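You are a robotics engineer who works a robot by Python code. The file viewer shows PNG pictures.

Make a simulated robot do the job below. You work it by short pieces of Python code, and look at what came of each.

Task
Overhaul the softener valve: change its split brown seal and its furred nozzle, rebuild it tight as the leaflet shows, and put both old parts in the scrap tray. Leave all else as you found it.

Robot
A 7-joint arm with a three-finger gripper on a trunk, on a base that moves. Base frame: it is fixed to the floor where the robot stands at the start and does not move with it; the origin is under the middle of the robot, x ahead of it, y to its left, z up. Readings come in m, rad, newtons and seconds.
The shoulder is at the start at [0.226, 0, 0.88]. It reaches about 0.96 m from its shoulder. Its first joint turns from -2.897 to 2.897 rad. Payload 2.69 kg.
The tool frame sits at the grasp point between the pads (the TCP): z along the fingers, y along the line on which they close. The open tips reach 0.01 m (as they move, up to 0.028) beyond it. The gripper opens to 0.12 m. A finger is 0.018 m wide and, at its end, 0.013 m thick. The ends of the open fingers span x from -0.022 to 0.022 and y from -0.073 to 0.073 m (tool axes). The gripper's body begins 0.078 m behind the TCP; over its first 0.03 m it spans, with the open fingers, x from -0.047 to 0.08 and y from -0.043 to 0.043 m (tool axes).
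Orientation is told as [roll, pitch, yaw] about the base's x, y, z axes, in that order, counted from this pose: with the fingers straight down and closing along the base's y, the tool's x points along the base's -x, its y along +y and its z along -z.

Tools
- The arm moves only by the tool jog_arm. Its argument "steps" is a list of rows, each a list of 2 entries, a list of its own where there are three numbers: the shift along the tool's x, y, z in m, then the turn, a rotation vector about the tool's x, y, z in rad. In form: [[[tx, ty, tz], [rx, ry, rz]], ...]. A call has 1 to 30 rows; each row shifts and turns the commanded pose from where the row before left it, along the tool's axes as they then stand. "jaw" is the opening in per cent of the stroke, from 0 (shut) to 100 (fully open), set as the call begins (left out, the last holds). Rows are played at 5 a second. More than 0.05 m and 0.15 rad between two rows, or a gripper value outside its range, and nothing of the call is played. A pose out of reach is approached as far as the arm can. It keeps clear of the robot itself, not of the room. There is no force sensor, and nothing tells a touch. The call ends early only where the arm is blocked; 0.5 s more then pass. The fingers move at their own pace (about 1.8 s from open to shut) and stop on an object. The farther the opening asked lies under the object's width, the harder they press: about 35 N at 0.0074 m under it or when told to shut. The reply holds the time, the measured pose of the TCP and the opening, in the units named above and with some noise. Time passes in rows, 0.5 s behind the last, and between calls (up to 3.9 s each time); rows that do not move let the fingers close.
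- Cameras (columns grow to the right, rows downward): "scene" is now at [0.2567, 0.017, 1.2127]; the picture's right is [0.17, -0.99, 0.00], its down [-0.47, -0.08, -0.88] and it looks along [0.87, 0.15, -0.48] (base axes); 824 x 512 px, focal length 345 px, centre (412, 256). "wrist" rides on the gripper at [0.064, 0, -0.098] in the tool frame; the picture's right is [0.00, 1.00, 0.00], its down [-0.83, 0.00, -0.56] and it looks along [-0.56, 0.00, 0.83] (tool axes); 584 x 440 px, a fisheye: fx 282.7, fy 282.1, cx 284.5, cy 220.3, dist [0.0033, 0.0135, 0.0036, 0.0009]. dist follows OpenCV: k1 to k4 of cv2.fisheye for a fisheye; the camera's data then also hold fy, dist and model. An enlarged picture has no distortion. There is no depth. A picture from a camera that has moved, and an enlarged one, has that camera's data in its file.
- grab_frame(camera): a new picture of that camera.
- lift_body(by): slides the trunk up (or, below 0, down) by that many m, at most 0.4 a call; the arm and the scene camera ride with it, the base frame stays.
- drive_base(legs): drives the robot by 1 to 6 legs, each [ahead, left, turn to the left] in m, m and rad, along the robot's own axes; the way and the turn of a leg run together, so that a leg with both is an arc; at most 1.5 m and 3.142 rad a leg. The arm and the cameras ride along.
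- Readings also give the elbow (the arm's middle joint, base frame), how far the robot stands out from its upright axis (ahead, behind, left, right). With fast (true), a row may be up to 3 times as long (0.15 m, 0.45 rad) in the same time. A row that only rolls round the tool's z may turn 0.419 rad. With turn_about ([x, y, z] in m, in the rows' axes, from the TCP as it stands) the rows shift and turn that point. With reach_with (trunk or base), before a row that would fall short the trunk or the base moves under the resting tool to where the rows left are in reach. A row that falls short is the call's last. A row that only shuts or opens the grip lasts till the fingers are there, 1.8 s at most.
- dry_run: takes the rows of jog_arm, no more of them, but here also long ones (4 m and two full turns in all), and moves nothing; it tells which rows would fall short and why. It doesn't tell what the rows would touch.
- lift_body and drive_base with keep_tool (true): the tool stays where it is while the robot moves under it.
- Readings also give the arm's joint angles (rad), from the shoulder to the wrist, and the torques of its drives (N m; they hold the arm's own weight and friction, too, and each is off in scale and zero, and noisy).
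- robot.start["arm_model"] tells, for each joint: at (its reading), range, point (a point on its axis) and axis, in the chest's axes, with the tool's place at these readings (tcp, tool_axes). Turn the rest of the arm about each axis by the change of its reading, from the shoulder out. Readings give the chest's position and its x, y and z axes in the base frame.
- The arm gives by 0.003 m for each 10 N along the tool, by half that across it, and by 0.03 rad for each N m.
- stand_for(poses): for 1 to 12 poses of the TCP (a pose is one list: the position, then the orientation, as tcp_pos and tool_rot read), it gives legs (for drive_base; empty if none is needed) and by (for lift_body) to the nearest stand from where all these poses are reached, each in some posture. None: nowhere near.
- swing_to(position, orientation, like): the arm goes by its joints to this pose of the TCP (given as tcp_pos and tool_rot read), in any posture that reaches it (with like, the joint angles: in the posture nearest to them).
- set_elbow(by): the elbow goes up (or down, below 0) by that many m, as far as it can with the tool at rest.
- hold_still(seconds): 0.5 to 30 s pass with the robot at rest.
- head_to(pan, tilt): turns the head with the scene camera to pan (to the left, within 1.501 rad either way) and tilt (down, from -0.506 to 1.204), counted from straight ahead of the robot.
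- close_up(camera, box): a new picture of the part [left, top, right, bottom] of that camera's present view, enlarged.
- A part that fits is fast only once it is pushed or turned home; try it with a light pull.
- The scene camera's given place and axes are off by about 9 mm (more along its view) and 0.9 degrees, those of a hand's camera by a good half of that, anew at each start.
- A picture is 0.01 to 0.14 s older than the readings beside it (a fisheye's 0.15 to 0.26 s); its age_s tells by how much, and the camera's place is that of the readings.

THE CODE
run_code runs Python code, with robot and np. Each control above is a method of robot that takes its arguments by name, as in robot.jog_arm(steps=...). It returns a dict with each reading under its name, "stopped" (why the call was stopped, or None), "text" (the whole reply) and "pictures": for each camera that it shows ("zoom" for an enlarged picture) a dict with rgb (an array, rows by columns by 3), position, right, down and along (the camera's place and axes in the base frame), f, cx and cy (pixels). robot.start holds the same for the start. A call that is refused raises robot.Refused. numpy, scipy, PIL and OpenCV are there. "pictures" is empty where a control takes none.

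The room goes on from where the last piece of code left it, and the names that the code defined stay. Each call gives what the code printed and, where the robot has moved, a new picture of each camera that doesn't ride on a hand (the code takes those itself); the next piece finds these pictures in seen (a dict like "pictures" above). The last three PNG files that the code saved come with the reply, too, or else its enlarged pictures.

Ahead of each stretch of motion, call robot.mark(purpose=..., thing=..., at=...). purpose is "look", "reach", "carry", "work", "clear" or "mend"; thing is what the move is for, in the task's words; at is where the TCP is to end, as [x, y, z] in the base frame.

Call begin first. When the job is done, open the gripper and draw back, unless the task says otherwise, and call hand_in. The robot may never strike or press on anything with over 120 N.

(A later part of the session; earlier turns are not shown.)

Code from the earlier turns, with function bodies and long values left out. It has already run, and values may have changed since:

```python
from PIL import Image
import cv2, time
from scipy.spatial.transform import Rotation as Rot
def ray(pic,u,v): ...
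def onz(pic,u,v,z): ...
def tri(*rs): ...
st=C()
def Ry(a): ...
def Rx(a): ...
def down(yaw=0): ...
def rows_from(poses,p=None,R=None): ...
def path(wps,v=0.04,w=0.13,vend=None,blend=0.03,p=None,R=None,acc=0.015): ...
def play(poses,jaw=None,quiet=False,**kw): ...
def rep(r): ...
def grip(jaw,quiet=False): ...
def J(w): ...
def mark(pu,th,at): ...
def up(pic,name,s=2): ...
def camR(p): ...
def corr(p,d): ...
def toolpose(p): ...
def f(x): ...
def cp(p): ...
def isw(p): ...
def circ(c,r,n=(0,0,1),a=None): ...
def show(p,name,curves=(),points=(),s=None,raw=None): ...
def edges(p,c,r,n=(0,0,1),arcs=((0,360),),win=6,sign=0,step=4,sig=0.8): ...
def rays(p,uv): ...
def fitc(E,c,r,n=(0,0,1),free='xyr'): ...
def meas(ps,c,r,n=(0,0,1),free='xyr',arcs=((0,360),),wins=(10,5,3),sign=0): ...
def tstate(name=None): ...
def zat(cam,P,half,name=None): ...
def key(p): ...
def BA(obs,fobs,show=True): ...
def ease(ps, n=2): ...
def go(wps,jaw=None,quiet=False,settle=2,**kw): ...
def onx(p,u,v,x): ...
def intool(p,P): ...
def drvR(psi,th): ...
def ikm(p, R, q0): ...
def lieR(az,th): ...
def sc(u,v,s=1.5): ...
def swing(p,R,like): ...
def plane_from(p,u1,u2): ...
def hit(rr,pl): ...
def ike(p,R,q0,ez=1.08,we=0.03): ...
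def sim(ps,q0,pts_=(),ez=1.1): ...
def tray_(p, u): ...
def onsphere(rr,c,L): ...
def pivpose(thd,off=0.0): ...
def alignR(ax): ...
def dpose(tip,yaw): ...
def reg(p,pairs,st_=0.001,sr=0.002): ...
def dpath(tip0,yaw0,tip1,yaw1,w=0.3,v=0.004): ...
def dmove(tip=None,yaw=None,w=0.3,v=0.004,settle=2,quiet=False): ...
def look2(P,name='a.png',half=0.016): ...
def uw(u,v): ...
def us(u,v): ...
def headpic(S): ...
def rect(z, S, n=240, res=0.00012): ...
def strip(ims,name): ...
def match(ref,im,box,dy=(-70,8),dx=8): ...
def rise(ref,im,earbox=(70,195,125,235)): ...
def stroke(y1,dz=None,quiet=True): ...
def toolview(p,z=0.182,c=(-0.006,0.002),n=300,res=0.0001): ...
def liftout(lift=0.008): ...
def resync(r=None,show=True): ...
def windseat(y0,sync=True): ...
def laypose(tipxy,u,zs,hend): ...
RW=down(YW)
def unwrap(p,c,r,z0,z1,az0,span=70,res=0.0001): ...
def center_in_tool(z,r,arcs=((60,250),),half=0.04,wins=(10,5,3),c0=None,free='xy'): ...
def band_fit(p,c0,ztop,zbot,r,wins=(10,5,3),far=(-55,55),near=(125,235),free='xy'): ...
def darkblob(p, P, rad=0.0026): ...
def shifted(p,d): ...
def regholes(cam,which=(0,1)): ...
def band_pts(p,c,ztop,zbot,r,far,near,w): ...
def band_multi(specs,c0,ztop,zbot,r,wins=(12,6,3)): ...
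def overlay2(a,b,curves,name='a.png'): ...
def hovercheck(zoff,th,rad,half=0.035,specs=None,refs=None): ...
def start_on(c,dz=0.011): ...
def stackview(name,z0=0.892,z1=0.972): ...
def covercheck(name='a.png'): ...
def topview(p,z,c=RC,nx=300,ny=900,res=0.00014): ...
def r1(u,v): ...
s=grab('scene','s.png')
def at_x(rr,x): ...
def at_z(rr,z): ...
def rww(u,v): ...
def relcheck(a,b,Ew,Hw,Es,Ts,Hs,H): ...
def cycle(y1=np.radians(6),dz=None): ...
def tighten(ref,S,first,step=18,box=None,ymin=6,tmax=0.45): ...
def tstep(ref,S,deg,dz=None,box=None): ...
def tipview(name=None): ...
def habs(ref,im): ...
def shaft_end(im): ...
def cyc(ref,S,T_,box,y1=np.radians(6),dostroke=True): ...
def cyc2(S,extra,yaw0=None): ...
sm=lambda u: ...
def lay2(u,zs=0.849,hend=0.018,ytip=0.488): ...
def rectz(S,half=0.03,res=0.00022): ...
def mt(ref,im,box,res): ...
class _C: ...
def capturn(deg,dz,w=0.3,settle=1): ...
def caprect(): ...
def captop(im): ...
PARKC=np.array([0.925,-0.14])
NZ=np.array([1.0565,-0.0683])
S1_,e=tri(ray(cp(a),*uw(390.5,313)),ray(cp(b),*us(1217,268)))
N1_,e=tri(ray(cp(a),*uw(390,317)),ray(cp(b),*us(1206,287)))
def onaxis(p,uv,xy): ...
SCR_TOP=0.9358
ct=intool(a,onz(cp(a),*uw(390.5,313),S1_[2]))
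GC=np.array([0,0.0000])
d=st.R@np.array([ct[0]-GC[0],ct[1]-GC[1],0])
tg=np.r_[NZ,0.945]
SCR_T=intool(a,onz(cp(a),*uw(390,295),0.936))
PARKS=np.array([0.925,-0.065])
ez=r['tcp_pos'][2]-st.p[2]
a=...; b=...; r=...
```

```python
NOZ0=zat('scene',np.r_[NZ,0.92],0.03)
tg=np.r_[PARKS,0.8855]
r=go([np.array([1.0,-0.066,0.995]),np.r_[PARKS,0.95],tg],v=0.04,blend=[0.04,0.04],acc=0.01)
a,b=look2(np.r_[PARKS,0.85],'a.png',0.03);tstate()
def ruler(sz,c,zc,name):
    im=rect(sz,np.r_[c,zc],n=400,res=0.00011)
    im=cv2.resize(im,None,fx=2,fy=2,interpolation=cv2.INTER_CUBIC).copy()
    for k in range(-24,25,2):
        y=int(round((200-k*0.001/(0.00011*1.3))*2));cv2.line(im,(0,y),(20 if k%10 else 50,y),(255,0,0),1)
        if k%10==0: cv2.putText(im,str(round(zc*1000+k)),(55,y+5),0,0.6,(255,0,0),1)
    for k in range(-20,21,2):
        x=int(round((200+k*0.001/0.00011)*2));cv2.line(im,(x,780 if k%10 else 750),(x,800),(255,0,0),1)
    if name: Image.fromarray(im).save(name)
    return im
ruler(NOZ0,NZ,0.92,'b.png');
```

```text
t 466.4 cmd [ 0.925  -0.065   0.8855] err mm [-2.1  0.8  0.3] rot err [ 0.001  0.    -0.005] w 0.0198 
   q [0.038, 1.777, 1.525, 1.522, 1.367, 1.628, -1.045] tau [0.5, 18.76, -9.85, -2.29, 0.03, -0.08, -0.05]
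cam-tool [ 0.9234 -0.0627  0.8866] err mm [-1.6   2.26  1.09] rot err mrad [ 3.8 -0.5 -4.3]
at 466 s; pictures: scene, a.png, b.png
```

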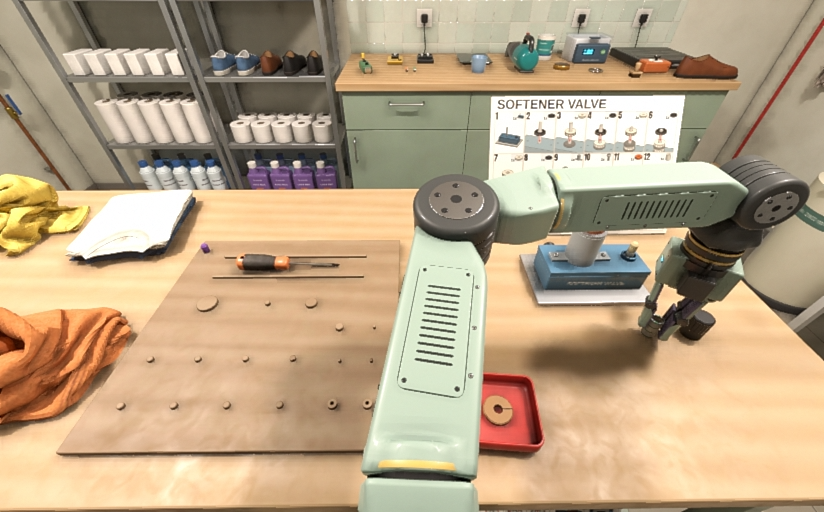

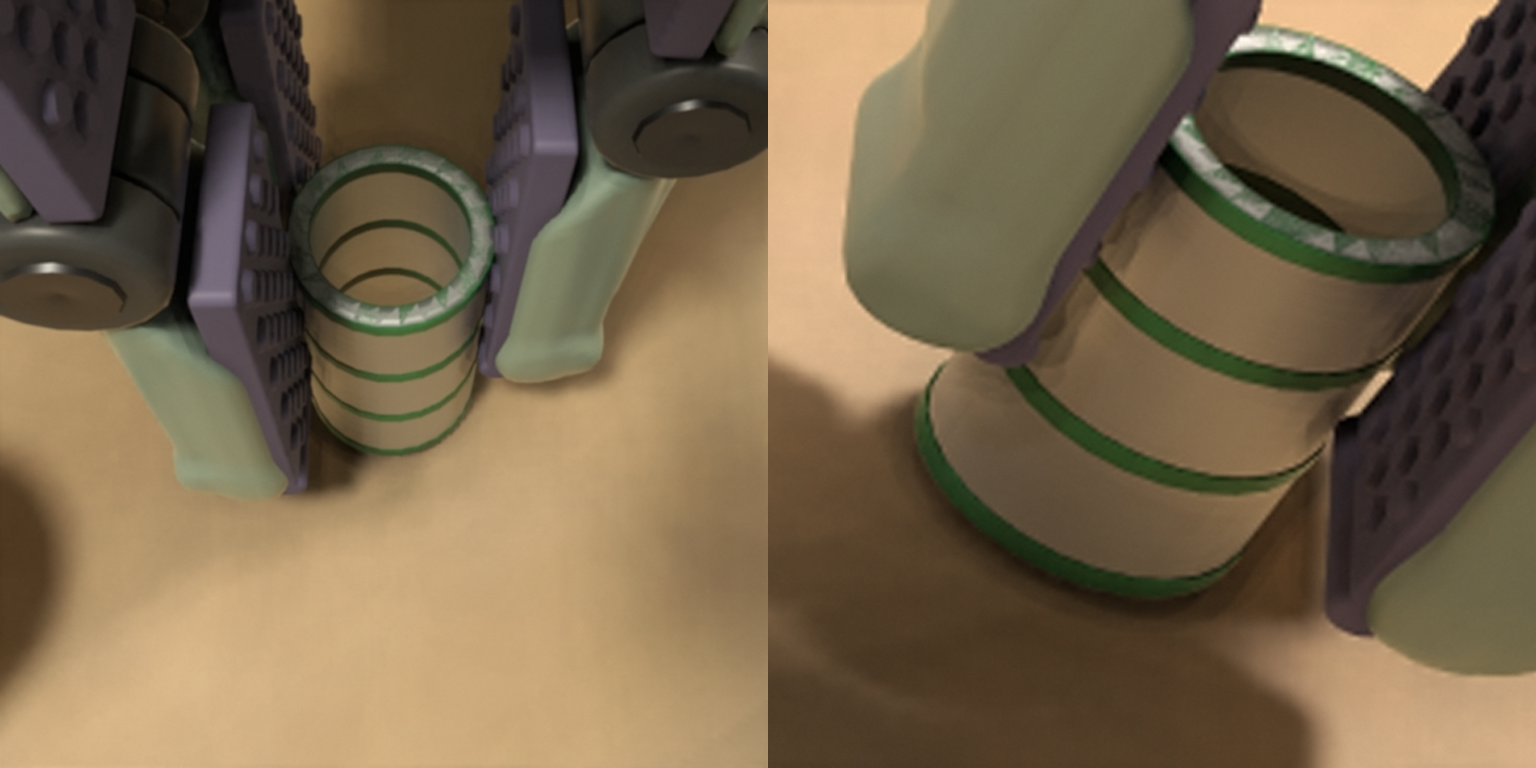

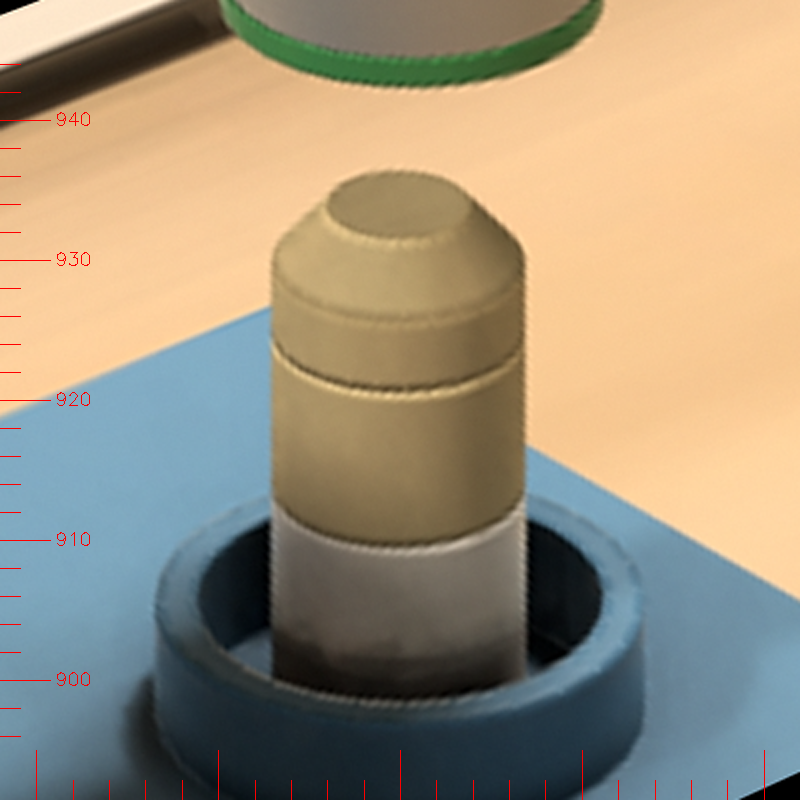

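```python
r=go([st.p-[0,0,0.0018]],v=0.002,settle=0)
mark('clear','screen',st.p+[0,0,0.05])
r=grip(J(0.033))
st.p=st.p+np.array([-0.0013,0.001,0.0003])
mark('reach','furred nozzle',np.r_[NZ,0.9485])
tg=np.r_[NZ,0.972]
r=go([st.p+[0,0,0.07],np.array([1.0,-0.067,0.99]),np.r_[NZ,0.989],tg],v=0.04,blend=[0.035,0.04,0.015],acc=0.01)
a,b=look2(np.r_[NZ,0.925],'a.png',0.022);tstate()
SCRP=zat('scene',np.r_[PARKS,0.86],0.035,'z.png')
```

```text
t 466.8 cmd [ 0.925  -0.065   0.8837] err mm [-1.2  1.4  0.8] rot err [ 0.003 -0.001 -0.005] w 0.0198 
   q [0.038, 1.775, 1.527, 1.522, 1.367, 1.627, -1.045] tau [0.5, 18.99, -10.13, -1.74, 0.01, -0.03, -0.13]
t 467.4 cmd [ 0.925  -0.065   0.8837] err mm [-1.2  1.4  0.7] rot err [ 0.003 -0.001 -0.005] w 0.0327 
   q [0.038, 1.775, 1.527, 1.522, 1.367, 1.627, -1.045] tau [0.42, 19.13, -10.47, -1.97, -0.1, 0.0, -0.01]
t 469.7 cmd [ 1.0565 -0.0683  0.972 ] err mm [-0.6 -1.   0. ] rot err [ 0.002  0.002 -0.005] w 0.0327 
   q [0.251, 1.861, 1.543, 0.812, 1.377, 1.792, -0.56] tau [-0.03, 24.12, -6.89, -1.34, -0.05, -0.09, -0.09]
cam-tool [ 1.0586 -0.0694  0.972 ] err mm [ 2.06 -1.09  0.02] rot err mrad [ 2.5  0.7 -4. ]
at 470 s; pictures: scene, a.png, z.png
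```

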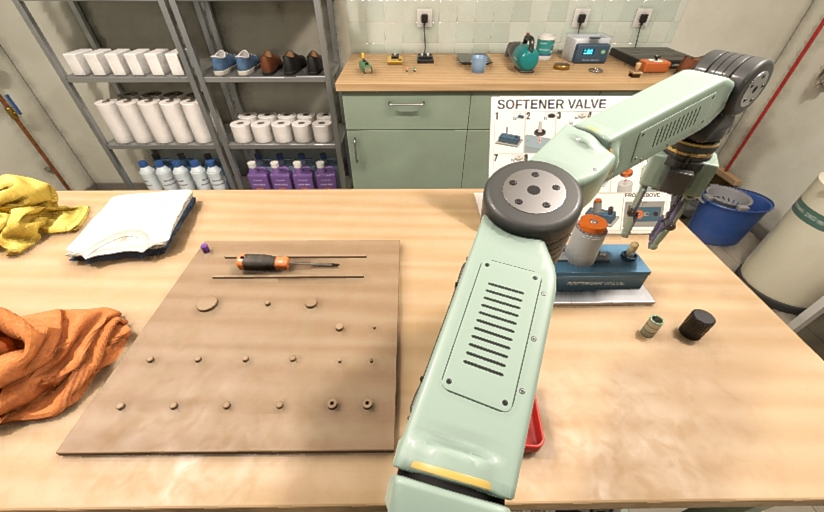

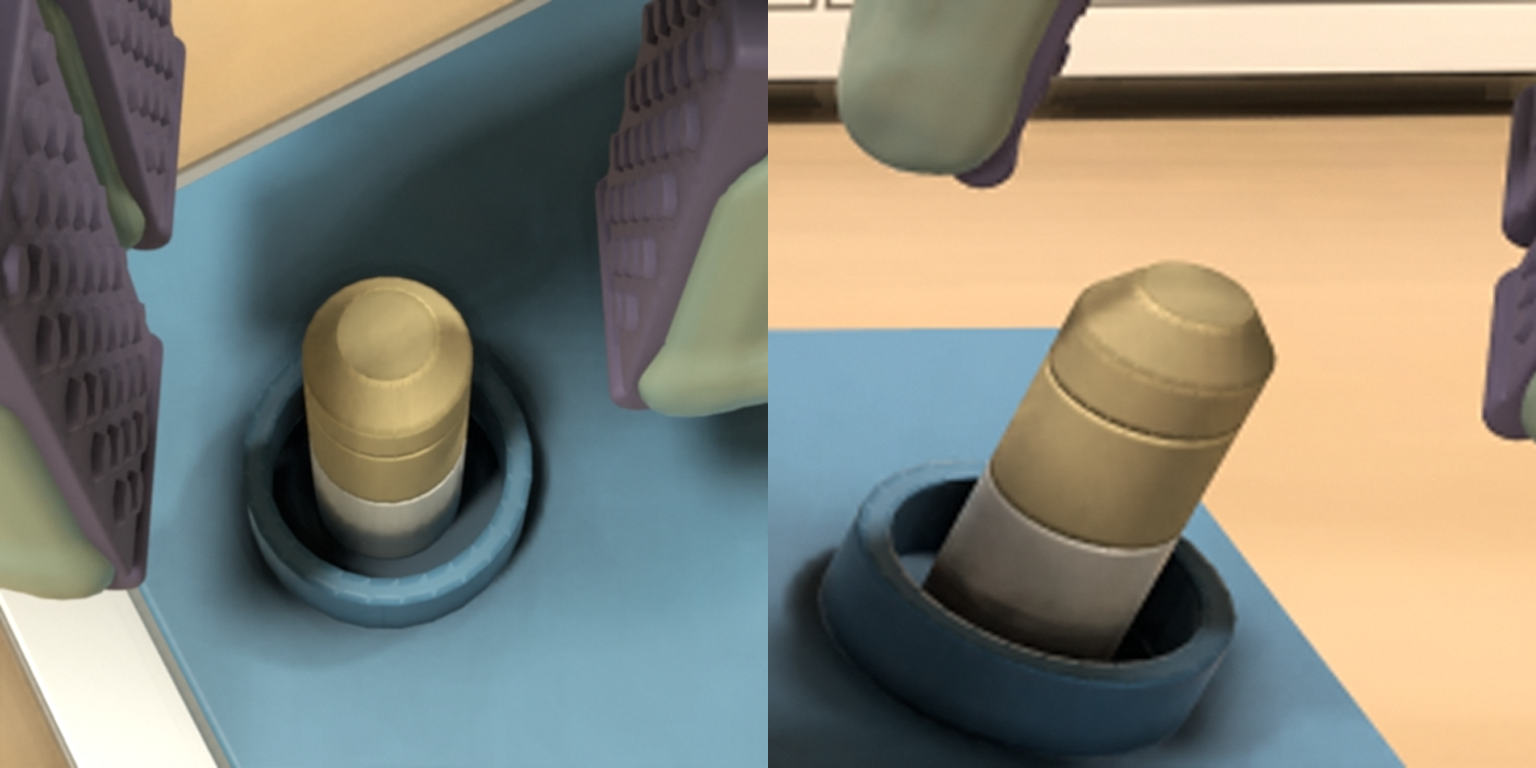

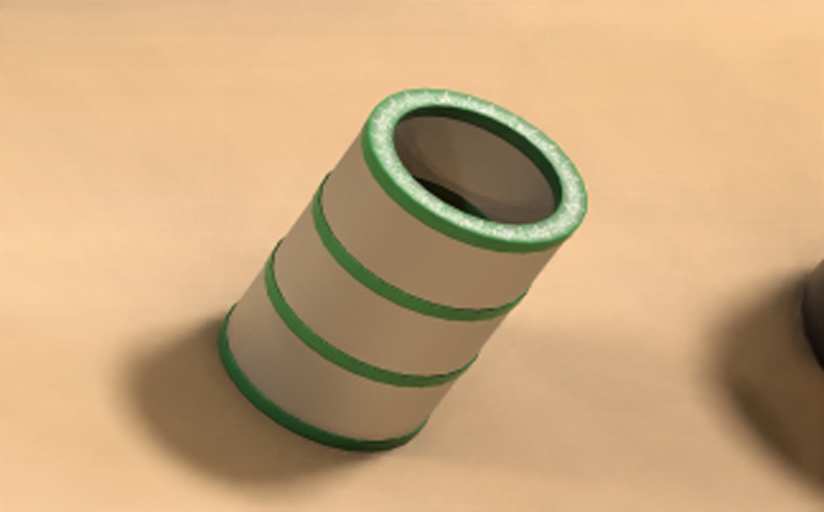

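```python
N1_,e=tri(ray(cp(a),*uw(387,333)),ray(cp(b),*us(1199,294)));print(N1_,e)
ct=intool(a,onz(cp(a),*uw(387,333),N1_[2]));print(ct)
d=st.R@np.array([ct[0]+0.0009,ct[1]+0.0004,0]);print(d)
st.p=np.r_[NZ-d[:2],0.9342+ct[2]];print(st.p)
tg=np.r_[NZ,0.9480]
go([tg+[0,0,0.015],tg],v=0.012,blend=0.006,settle=1,jaw=J(0.026))
r=grip(J(0.007))
a,b=look2(np.r_[NZ,0.92],'a.png',0.022);tstate()
```

```text
[ 1.0572 -0.0687  0.9336] [0.0001 0.0001]
[-0.0014  0.0001  0.0384]
[-0.0007 -0.0002  0.    ]
[ 1.0572 -0.0681  0.9726]
t 470.8 cmd [ 1.0565 -0.0683  0.948 ] err mm [-1.1  0.4 -0.3] rot err [ 0.003 -0.001 -0.005] w 0.0253 
   q [0.22, 1.827, 1.55, 0.88, 1.386, 1.752, -0.593] tau [0.48, 23.34, -7.36, -1.36, -0.15, -0.02, -0.05]
t 472.0 cmd [ 1.0565 -0.0683  0.948 ] err mm [-0.6 -0.2 -1.4] rot err [ 0.005  0.001 -0.005] w 0.0124 
   q [0.223, 1.827, 1.552, 0.874, 1.386, 1.754, -0.592] tau [1.65, 23.99, -7.54, -1.06, -0.48, -0.46, -0.07]
cam-tool [ 1.0569 -0.0686  0.947 ] err mm [ 0.41 -0.28 -0.98] rot err mrad [ 5.1  1.  -3.2]
at 472 s; pictures: scene, a.png
```

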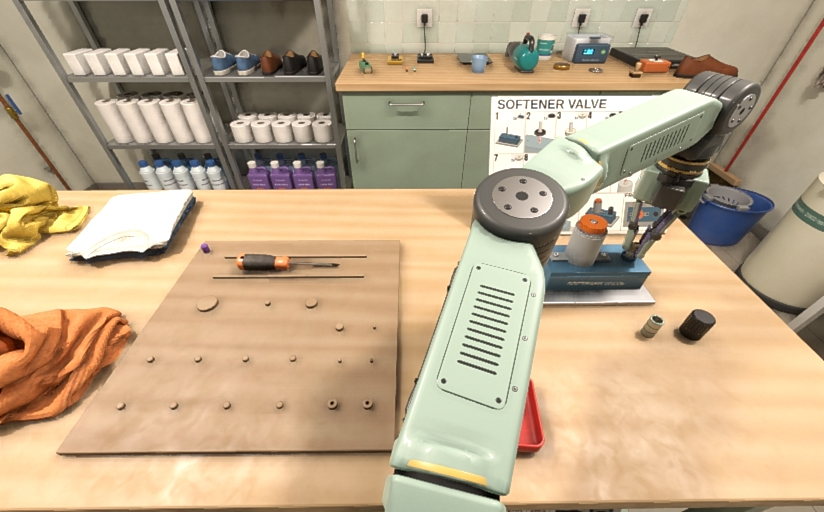

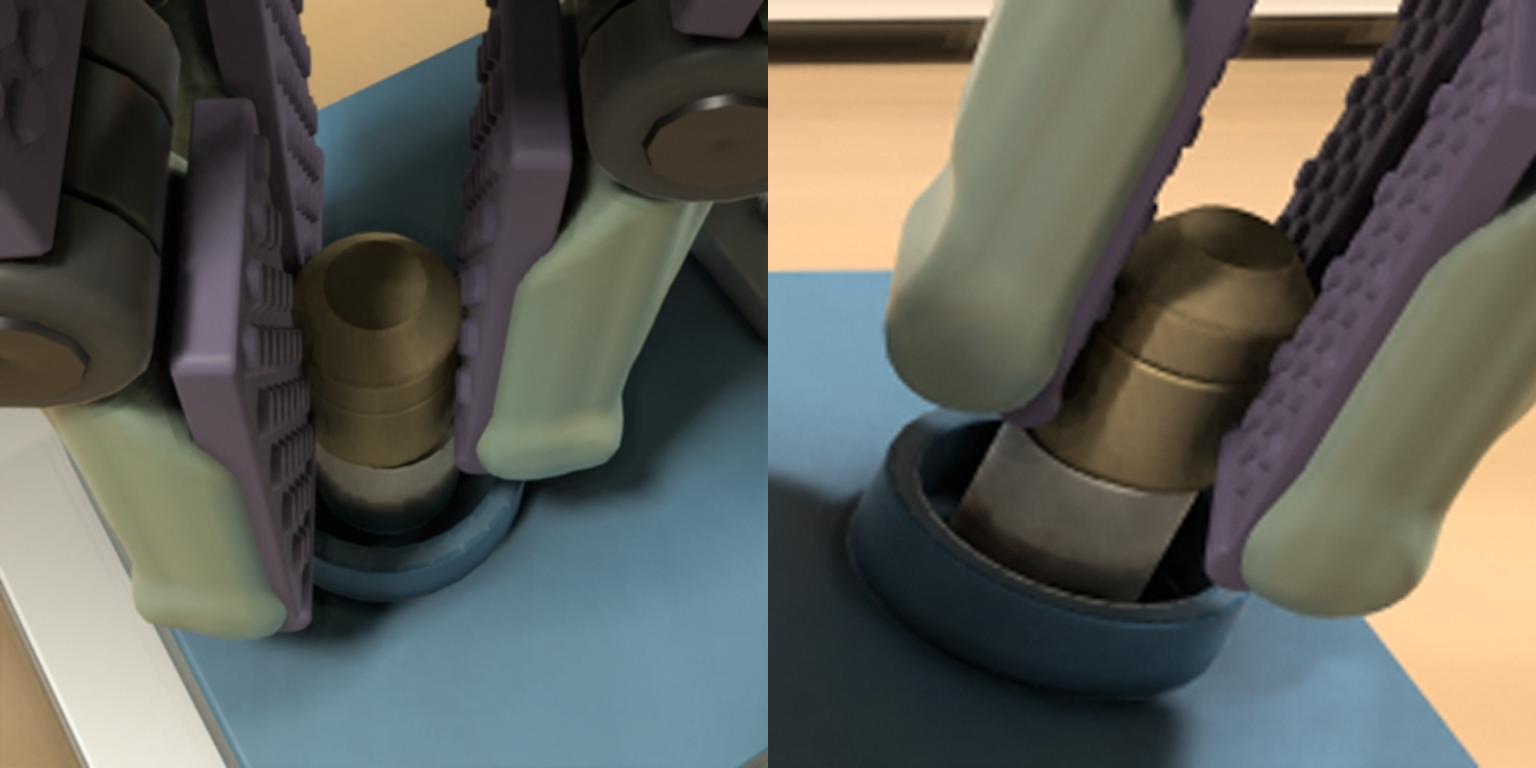

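```python
NT_old=intool(a,onz(cp(a),*uw(376,284),0.934));print(NT_old)
TRAYN=np.array([0.79,0.272])
mark('carry','furred nozzle',np.r_[TRAYN,0.875])
p0=st.p+np.array([0.0004,0.0007,0])
r=go([p0+[0,0,0.001],p0+[0,0,0.008]],v=0.003,settle=0,blend=0.001)
a,b=look2(np.r_[NZ,0.92],'a.png',0.022);tstate()
```

```text
[-0.0007  0.0008  0.013 ]
t 473.1 cmd [ 1.0569 -0.0676  0.956 ] err mm [-1.7 -0.3  0.1] rot err [ 0.003  0.001 -0.004] w 0.0124 
   q [0.229, 1.84, 1.546, 0.859, 1.381, 1.766, -0.583] tau [-0.13, 23.55, -7.35, -1.6, -0.02, 0.03, -0.03]
cam-tool [ 1.0567 -0.0668  0.9575] err mm [-0.23  0.81  1.46] rot err mrad [ 2.8 -0.6 -3.3]
at 473 s; pictures: scene, a.png
```

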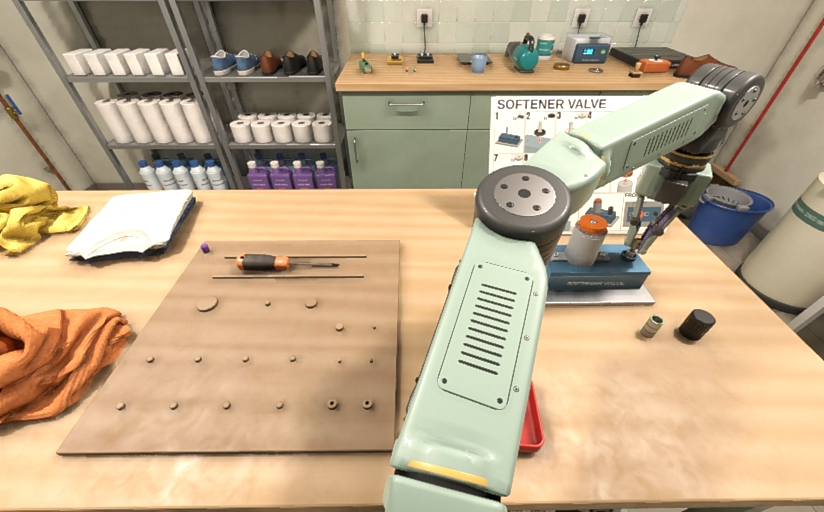

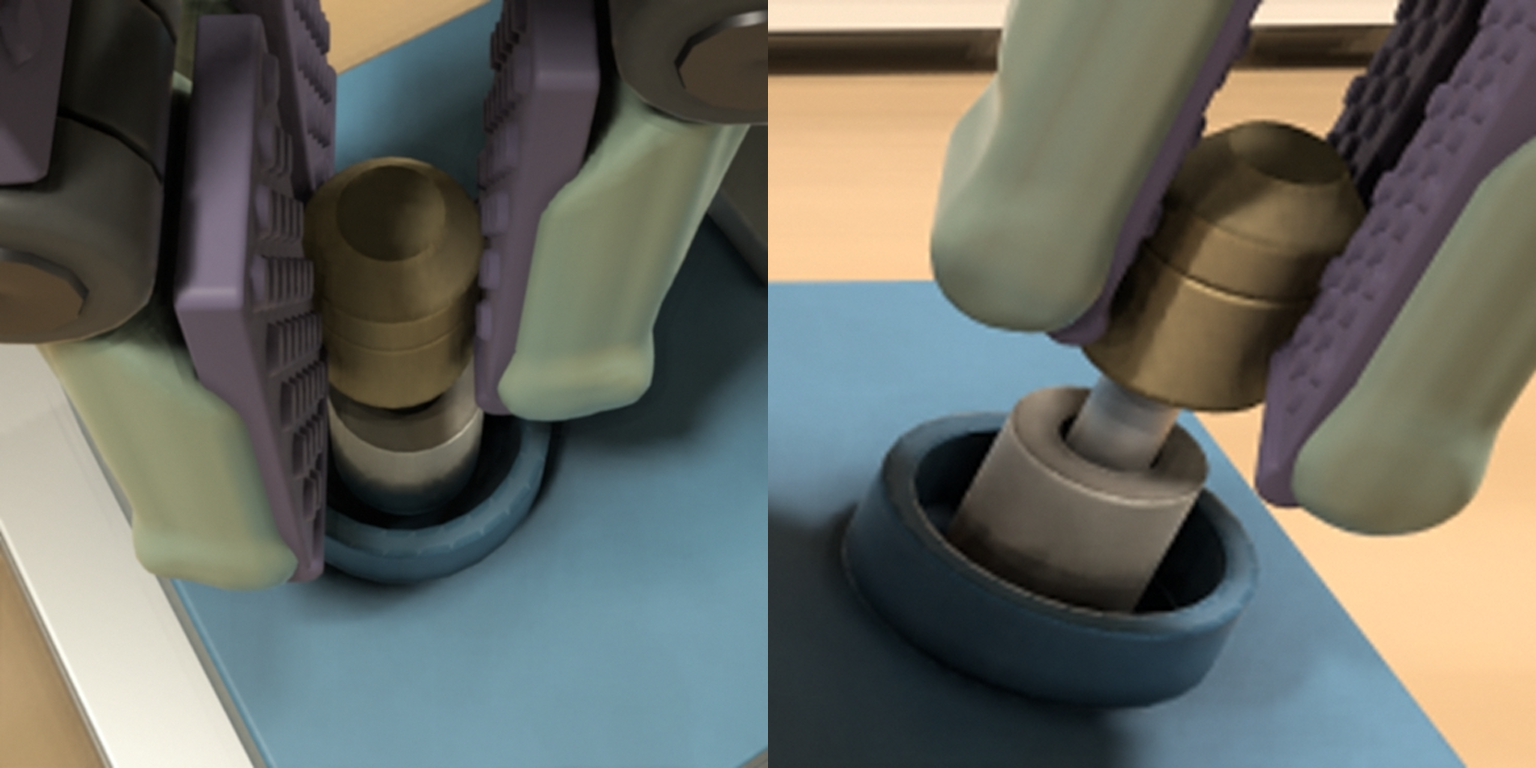

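```python
q=cp(s)
for n_,uv,z_ in [('BL',(445,373),0.858),('BR',(533,377),0.858),('FR',(543,449),0.858),('FL',(443,443),0.858),('seal',(498,409),0.849),('sealL',(483,409),0.849)]:
    print(n_,np.round(onz(q,*uv,z_),4))
NN=np.array([1.136,0.791])
zn=zat('scene',np.r_[NN,0.857],0.02,'z.png')
az=np.arctan2(NN[1]-0.345,NN[0]-0.537);print(np.degrees(az))
def leanR(az,deg,yaw):
    ax=np.array([np.sin(az),-np.cos(az),0]);return Rot.from_rotvec(ax*np.radians(deg)).as_matrix()@down(yaw)
for deg in (0,4,7,10,14):
  for zz_ in (0.0,0.035):
    R=leanR(az,deg,az+np.pi);P=np.r_[NN,0.857]-R@[0,0,0.024+zz_]
    t=robot.dry_run(steps=rows_from([(np.array([0.9,0.3,1.0]),down(np.radians(190))),(P,R)]))['text'];print(deg,zz_,np.round(R[:,2],2),t[:200])
```

```text
BL [0.8407 0.2948 0.858 ]
BR [0.8337 0.1629 0.858 ]
FR [0.7335 0.1768 0.858 ]
FL [0.7412 0.3049 0.858 ]
seal [0.7896 0.2225 0.849 ]
sealL [0.7897 0.2439 0.849 ]
36.67042198321095
0 0.0 [ 0.  0. -1.] would fall short: row 2 (row 2: the arm is stretched; short by 0.037 m and 0.035 rad; no clear posture reaches the last pose from here; it does with the base 0.071 m ahead and 0.071 to the left; it do
0 0.035 [ 0.  0. -1.] would fall short: row 2 (row 2: the arm is stretched; short by 0.043 m and 0.035 rad; no clear posture reaches the last pose from here; it does with the base 0.071 m ahead and 0.071 to the left; it do
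4 0.0 [ 0.06  0.04 -1.  ] would fall short: row 2 (row 2: the arm is stretched; short by 0.016 m and 0.017 rad; no clear posture reaches the last pose from here; it does with the base 0.1 m ahead and 0.0 to the left; it does w
4 0.035 [ 0.06  0.04 -1.  ] would fall short: row 2 (row 2: the arm is stretched; short by 0.019 m and 0.017 rad; no clear posture reaches the last pose from here; it does with the base 0.1 m ahead and 0.0 to the left; it does w
7 0.0 [ 0.1   0.07 -0.99] every row is in reach
7 0.035 [ 0.1   0.07 -0.99] every row is in reach
10 0.0 [ 0.14  0.1  -0.98] every row is in reach
10 0.035 [ 0.14  0.1  -0.98] every row is in reach
14 0.0 [ 0.19  0.14 -0.97] every row is in reach
14 0.035 [ 0.19  0.14 -0.97] every row is in reach
at 473 s; pictures: scene, z.png
```

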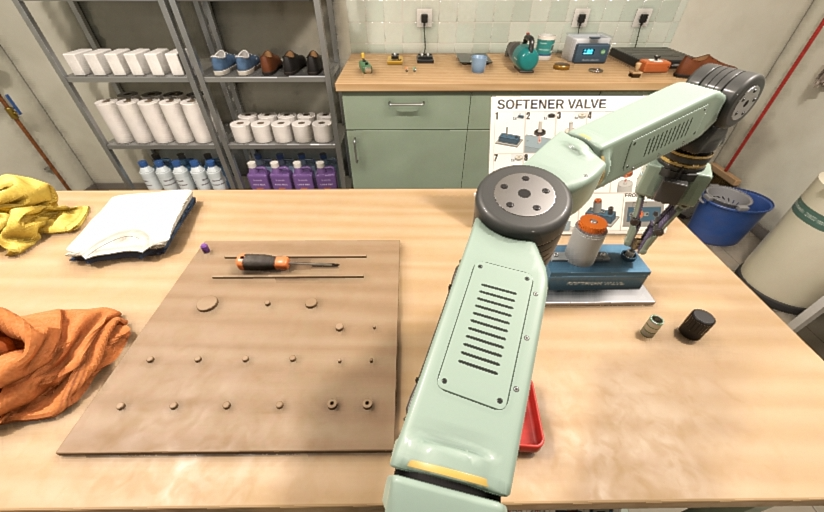

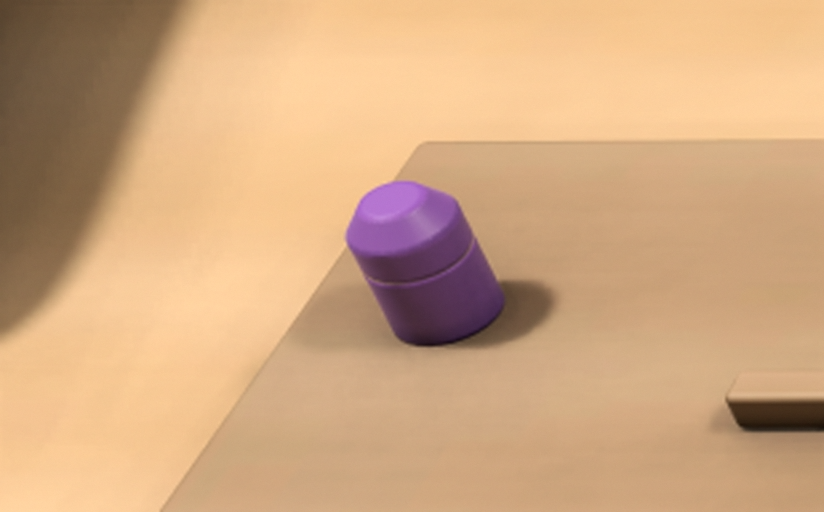

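```python
TRAYN=np.array([0.787,0.269]);R90=down(np.radians(92))
tg=np.r_[TRAYN,0.880]
ps=ease(path([(st.p+[0,0,0.035],RW),(np.array([0.97,-0.04,0.995]),down(np.radians(138))),(np.array([0.80,0.245,0.955]),down(np.radians(95))),(np.r_[TRAYN,0.92],R90),(tg,R90)],v=0.048,w=0.14,blend=[0.018,0.06,0.04,0.02],acc=0.012),1)
print(len(ps),robot.dry_run(steps=rows_from(ps))['text'][:200])
mark('carry','furred nozzle',np.r_[TRAYN,0.8745])
r=play(ps);print(r['elbow'])
a,b=look2(np.r_[TRAYN,0.85],'a.png',0.04);tstate()
PINZ=zat('scene',np.r_[NZ,0.92],0.03);ruler(PINZ,NZ,0.92,'b.png');
```

```text
16 every row is in reach
t 476.4 cmd [0.787 0.269 0.88 ] err mm [-0.4  3.6  1.2] rot err [ 0.003  0.    -0.004] w 0.0121 
   q [-1.007, 1.677, 1.229, 2.553, 1.225, 1.67, -0.045] tau [0.09, 10.92, -6.82, -3.06, -0.03, -0.08, -0.12]
[0.7582, 0.6277, 1.07]
cam-tool [0.7878 0.2701 0.8811] err mm [0.76 1.12 1.06] rot err mrad [ 2.5 -0.1 -2.6]
at 476 s; pictures: scene, a.png, b.png
```

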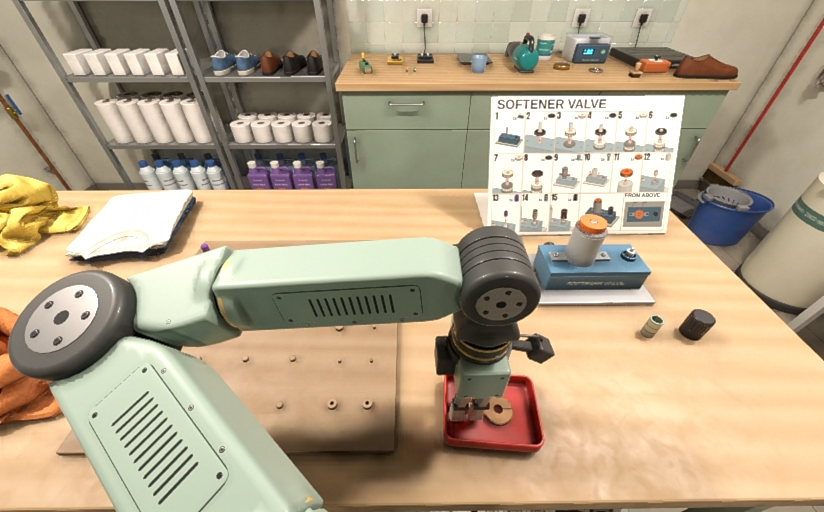

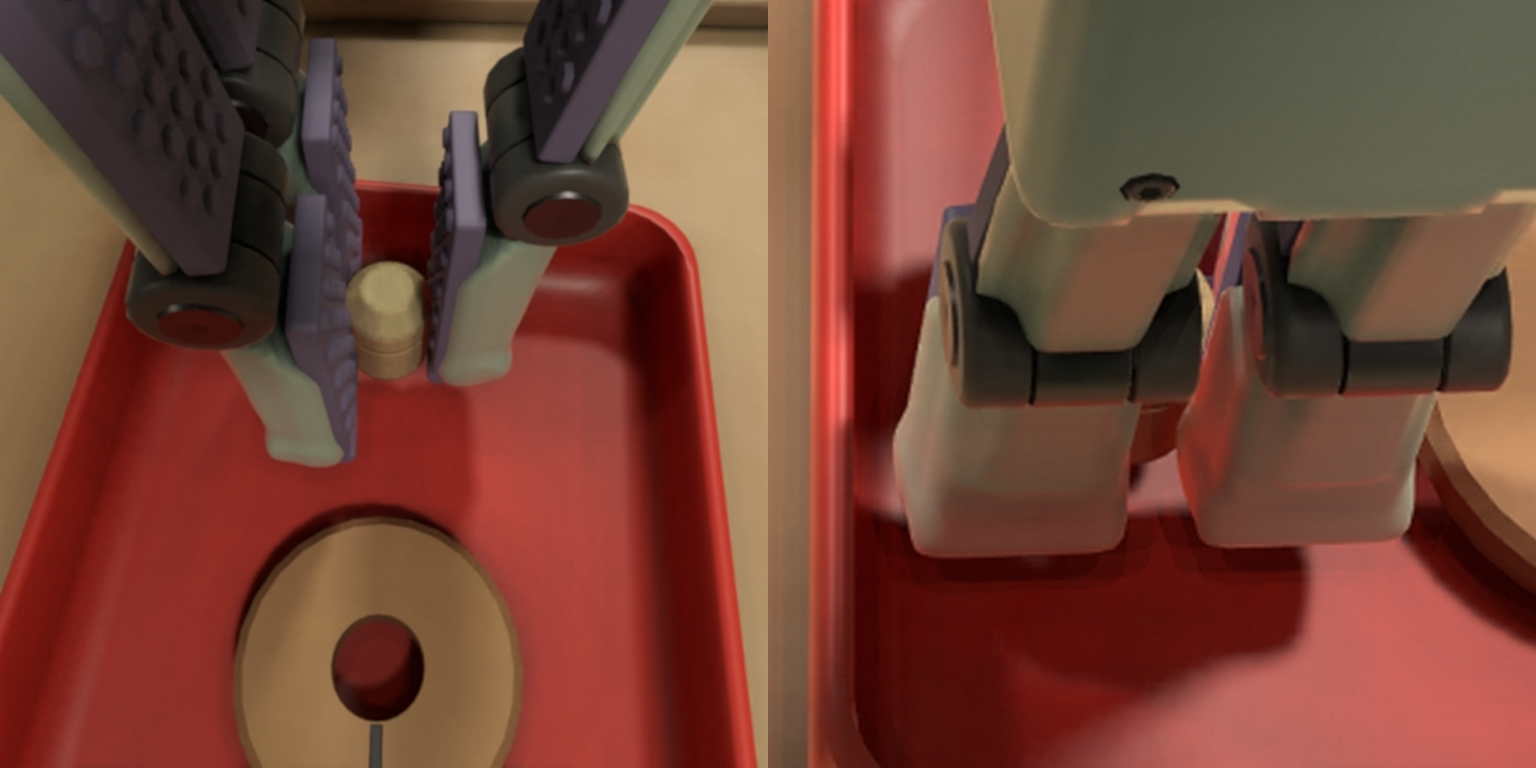

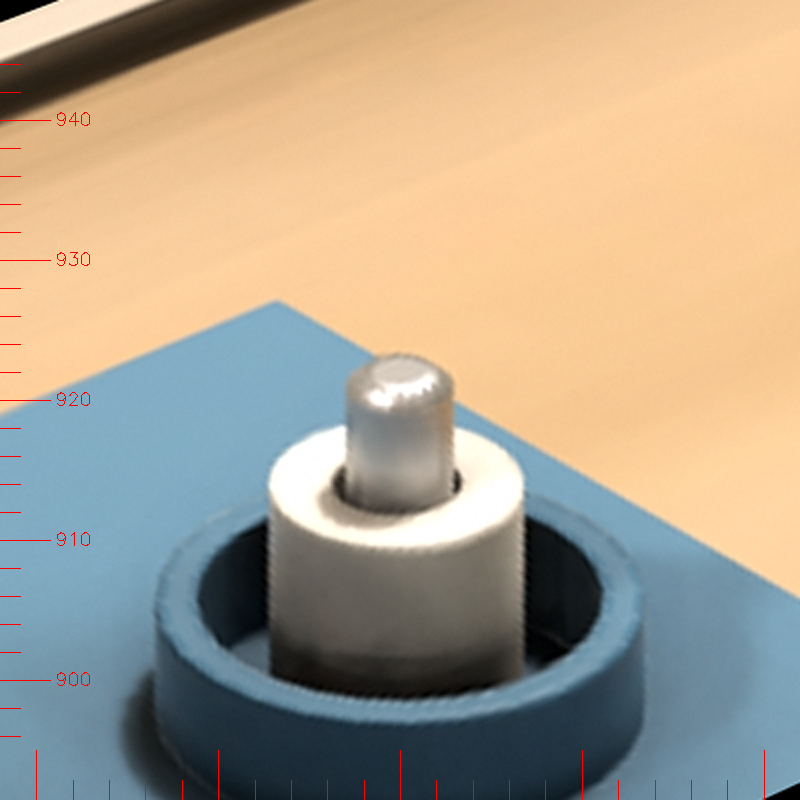

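```python
r=go([st.p+[0,-0.002,-0.0075]],v=0.004,settle=0)
a,b=look2(np.r_[TRAYN,0.85],'b.png',0.03)
mark('clear','furred nozzle',st.p+[0,0,0.05])
r=grip(J(0.024))
a,b=look2(np.r_[TRAYN,0.85],'a.png',0.03)
print(onz(cp(zn),390,203,0.867),onz(cp(zn),447,306,0.847));ruler(zn,onz(cp(zn),390,203,0.867)[:2],0.86,'c.png');
```

```text
t 477.0 cmd [0.787  0.267  0.8725] err mm [0.7 2.8 2.9] rot err [ 0.003 -0.002 -0.004] w 0.0121 
   q [-1.002, 1.672, 1.251, 2.559, 1.248, 1.66, -0.051] tau [0.83, 11.29, -6.15, -2.13, -0.17, -0.08, -0.06]
t 477.8 cmd [0.787  0.267  0.8725] err mm [-0.4  2.8  0.2] rot err [ 0.003 -0.002 -0.004] w 0.0245 
   q [-1.002, 1.672, 1.253, 2.56, 1.251, 1.66, -0.051] tau [0.71, 11.05, -7.02, -3.06, -0.15, 0.09, -0.01]
[1.1342 0.789  0.867 ] [1.1365 0.7902 0.847 ]
at 478 s; pictures: scene, b.png, a.png, c.png
```

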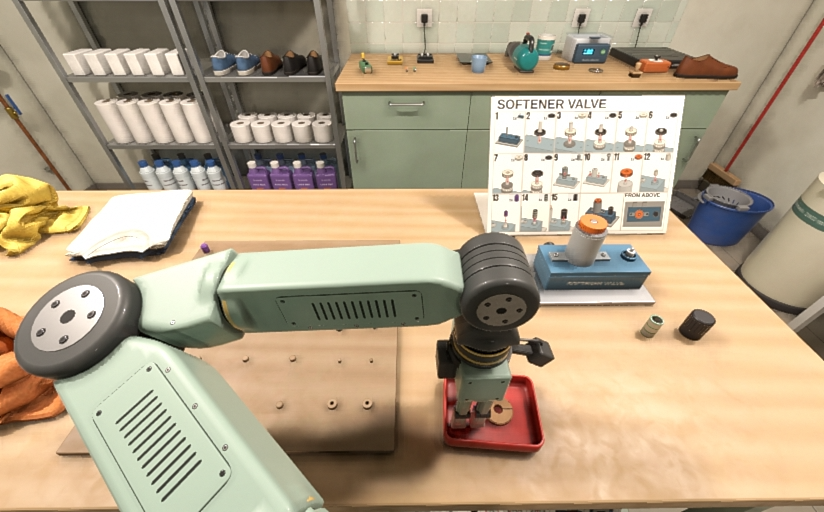

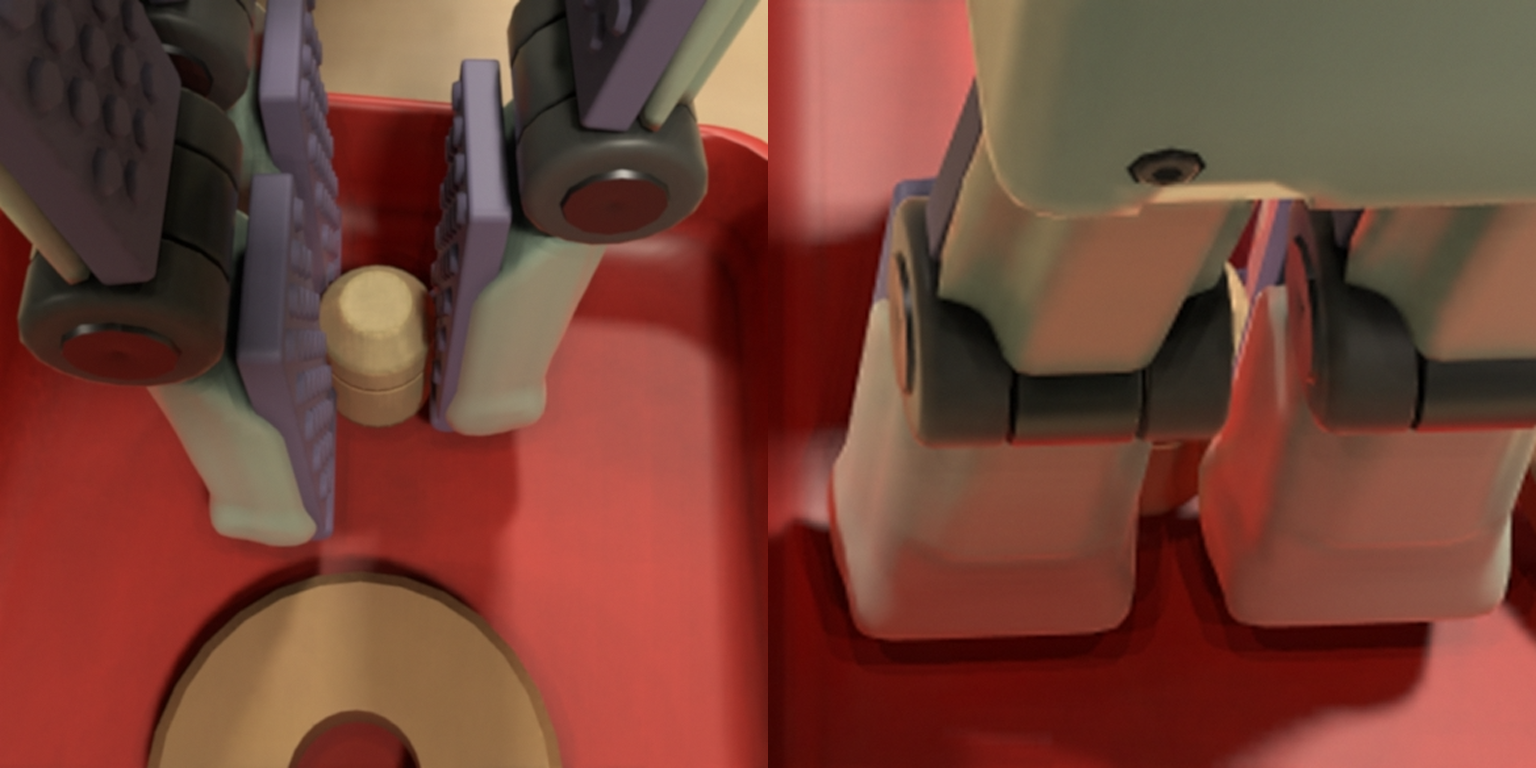

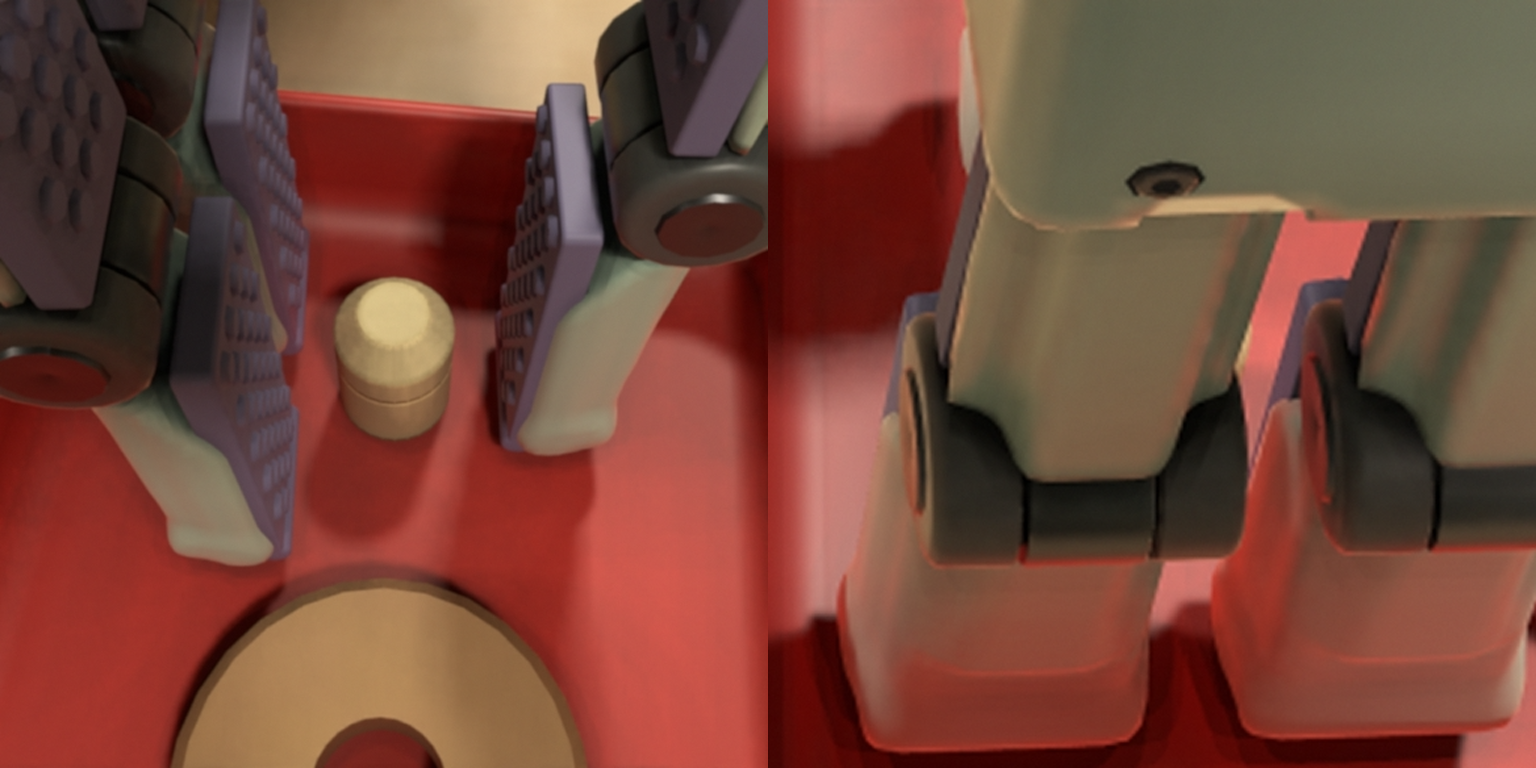

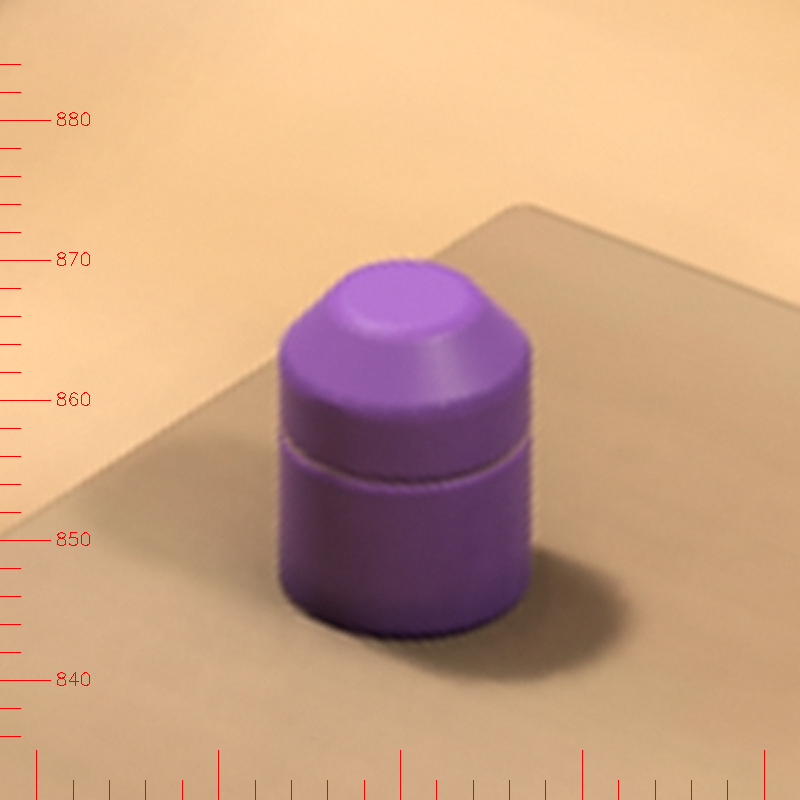

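```python
NN=np.array([1.1347,0.7890]);az=np.radians(36.6)
RN=leanR(az,9,az+np.pi/2);print(np.round(RN,2))
PN=np.r_[NN,0.8575]-RN@[0,0.0005,0.0255];print(PN)
st.p=st.p+np.array([0,0.0015,0.0003])
ps=ease(path([(st.p+[0,0,0.065],R90),(np.array([0.95,0.5,0.96]),leanR(az,4,np.radians(110))),(PN+[-0.01,-0.01,0.07],RN),(PN+[0,0,0.025],RN)],v=0.048,w=0.14,blend=[0.035,0.1,0.035],acc=0.012),2)
print(len(ps),robot.dry_run(steps=rows_from(ps+[(PN,RN)]))['text'][:200])
mark('reach','new nozzle',PN)
r=play(ps,jaw=J(0.028));print(r['elbow'])
a,b=look2(np.r_[NN,0.862],'a.png',0.022);tstate()
z=zat('scene',np.array([0.79,0.235,0.85]),0.07,'z.png')
```

```text
[[ 0.6  -0.79  0.13]
 [-0.8  -0.59  0.09]
 [ 0.   -0.16 -0.99]]
[1.1319 0.7869 0.8828]
20 every row is in reach
t 482.0 cmd [1.1319 0.7869 0.9078] err mm [ 1.8 -2.2  2.4] rot err [ 0.004 -0.001 -0.006] w 0.0283 
   q [-0.911, 1.73, 1.503, 0.541, 1.593, 1.59, 1.306] tau [-0.43, 25.78, -4.96, -0.23, 0.09, -0.32, -0.06]
[0.7845, 0.6037, 1.0813]
cam-tool [1.1341 0.7854 0.9106] err mm [ 2.24 -1.52  2.86] rot err mrad [ 4.8  0.8 -6.6]
at 482 s; pictures: scene, a.png, z.png
```

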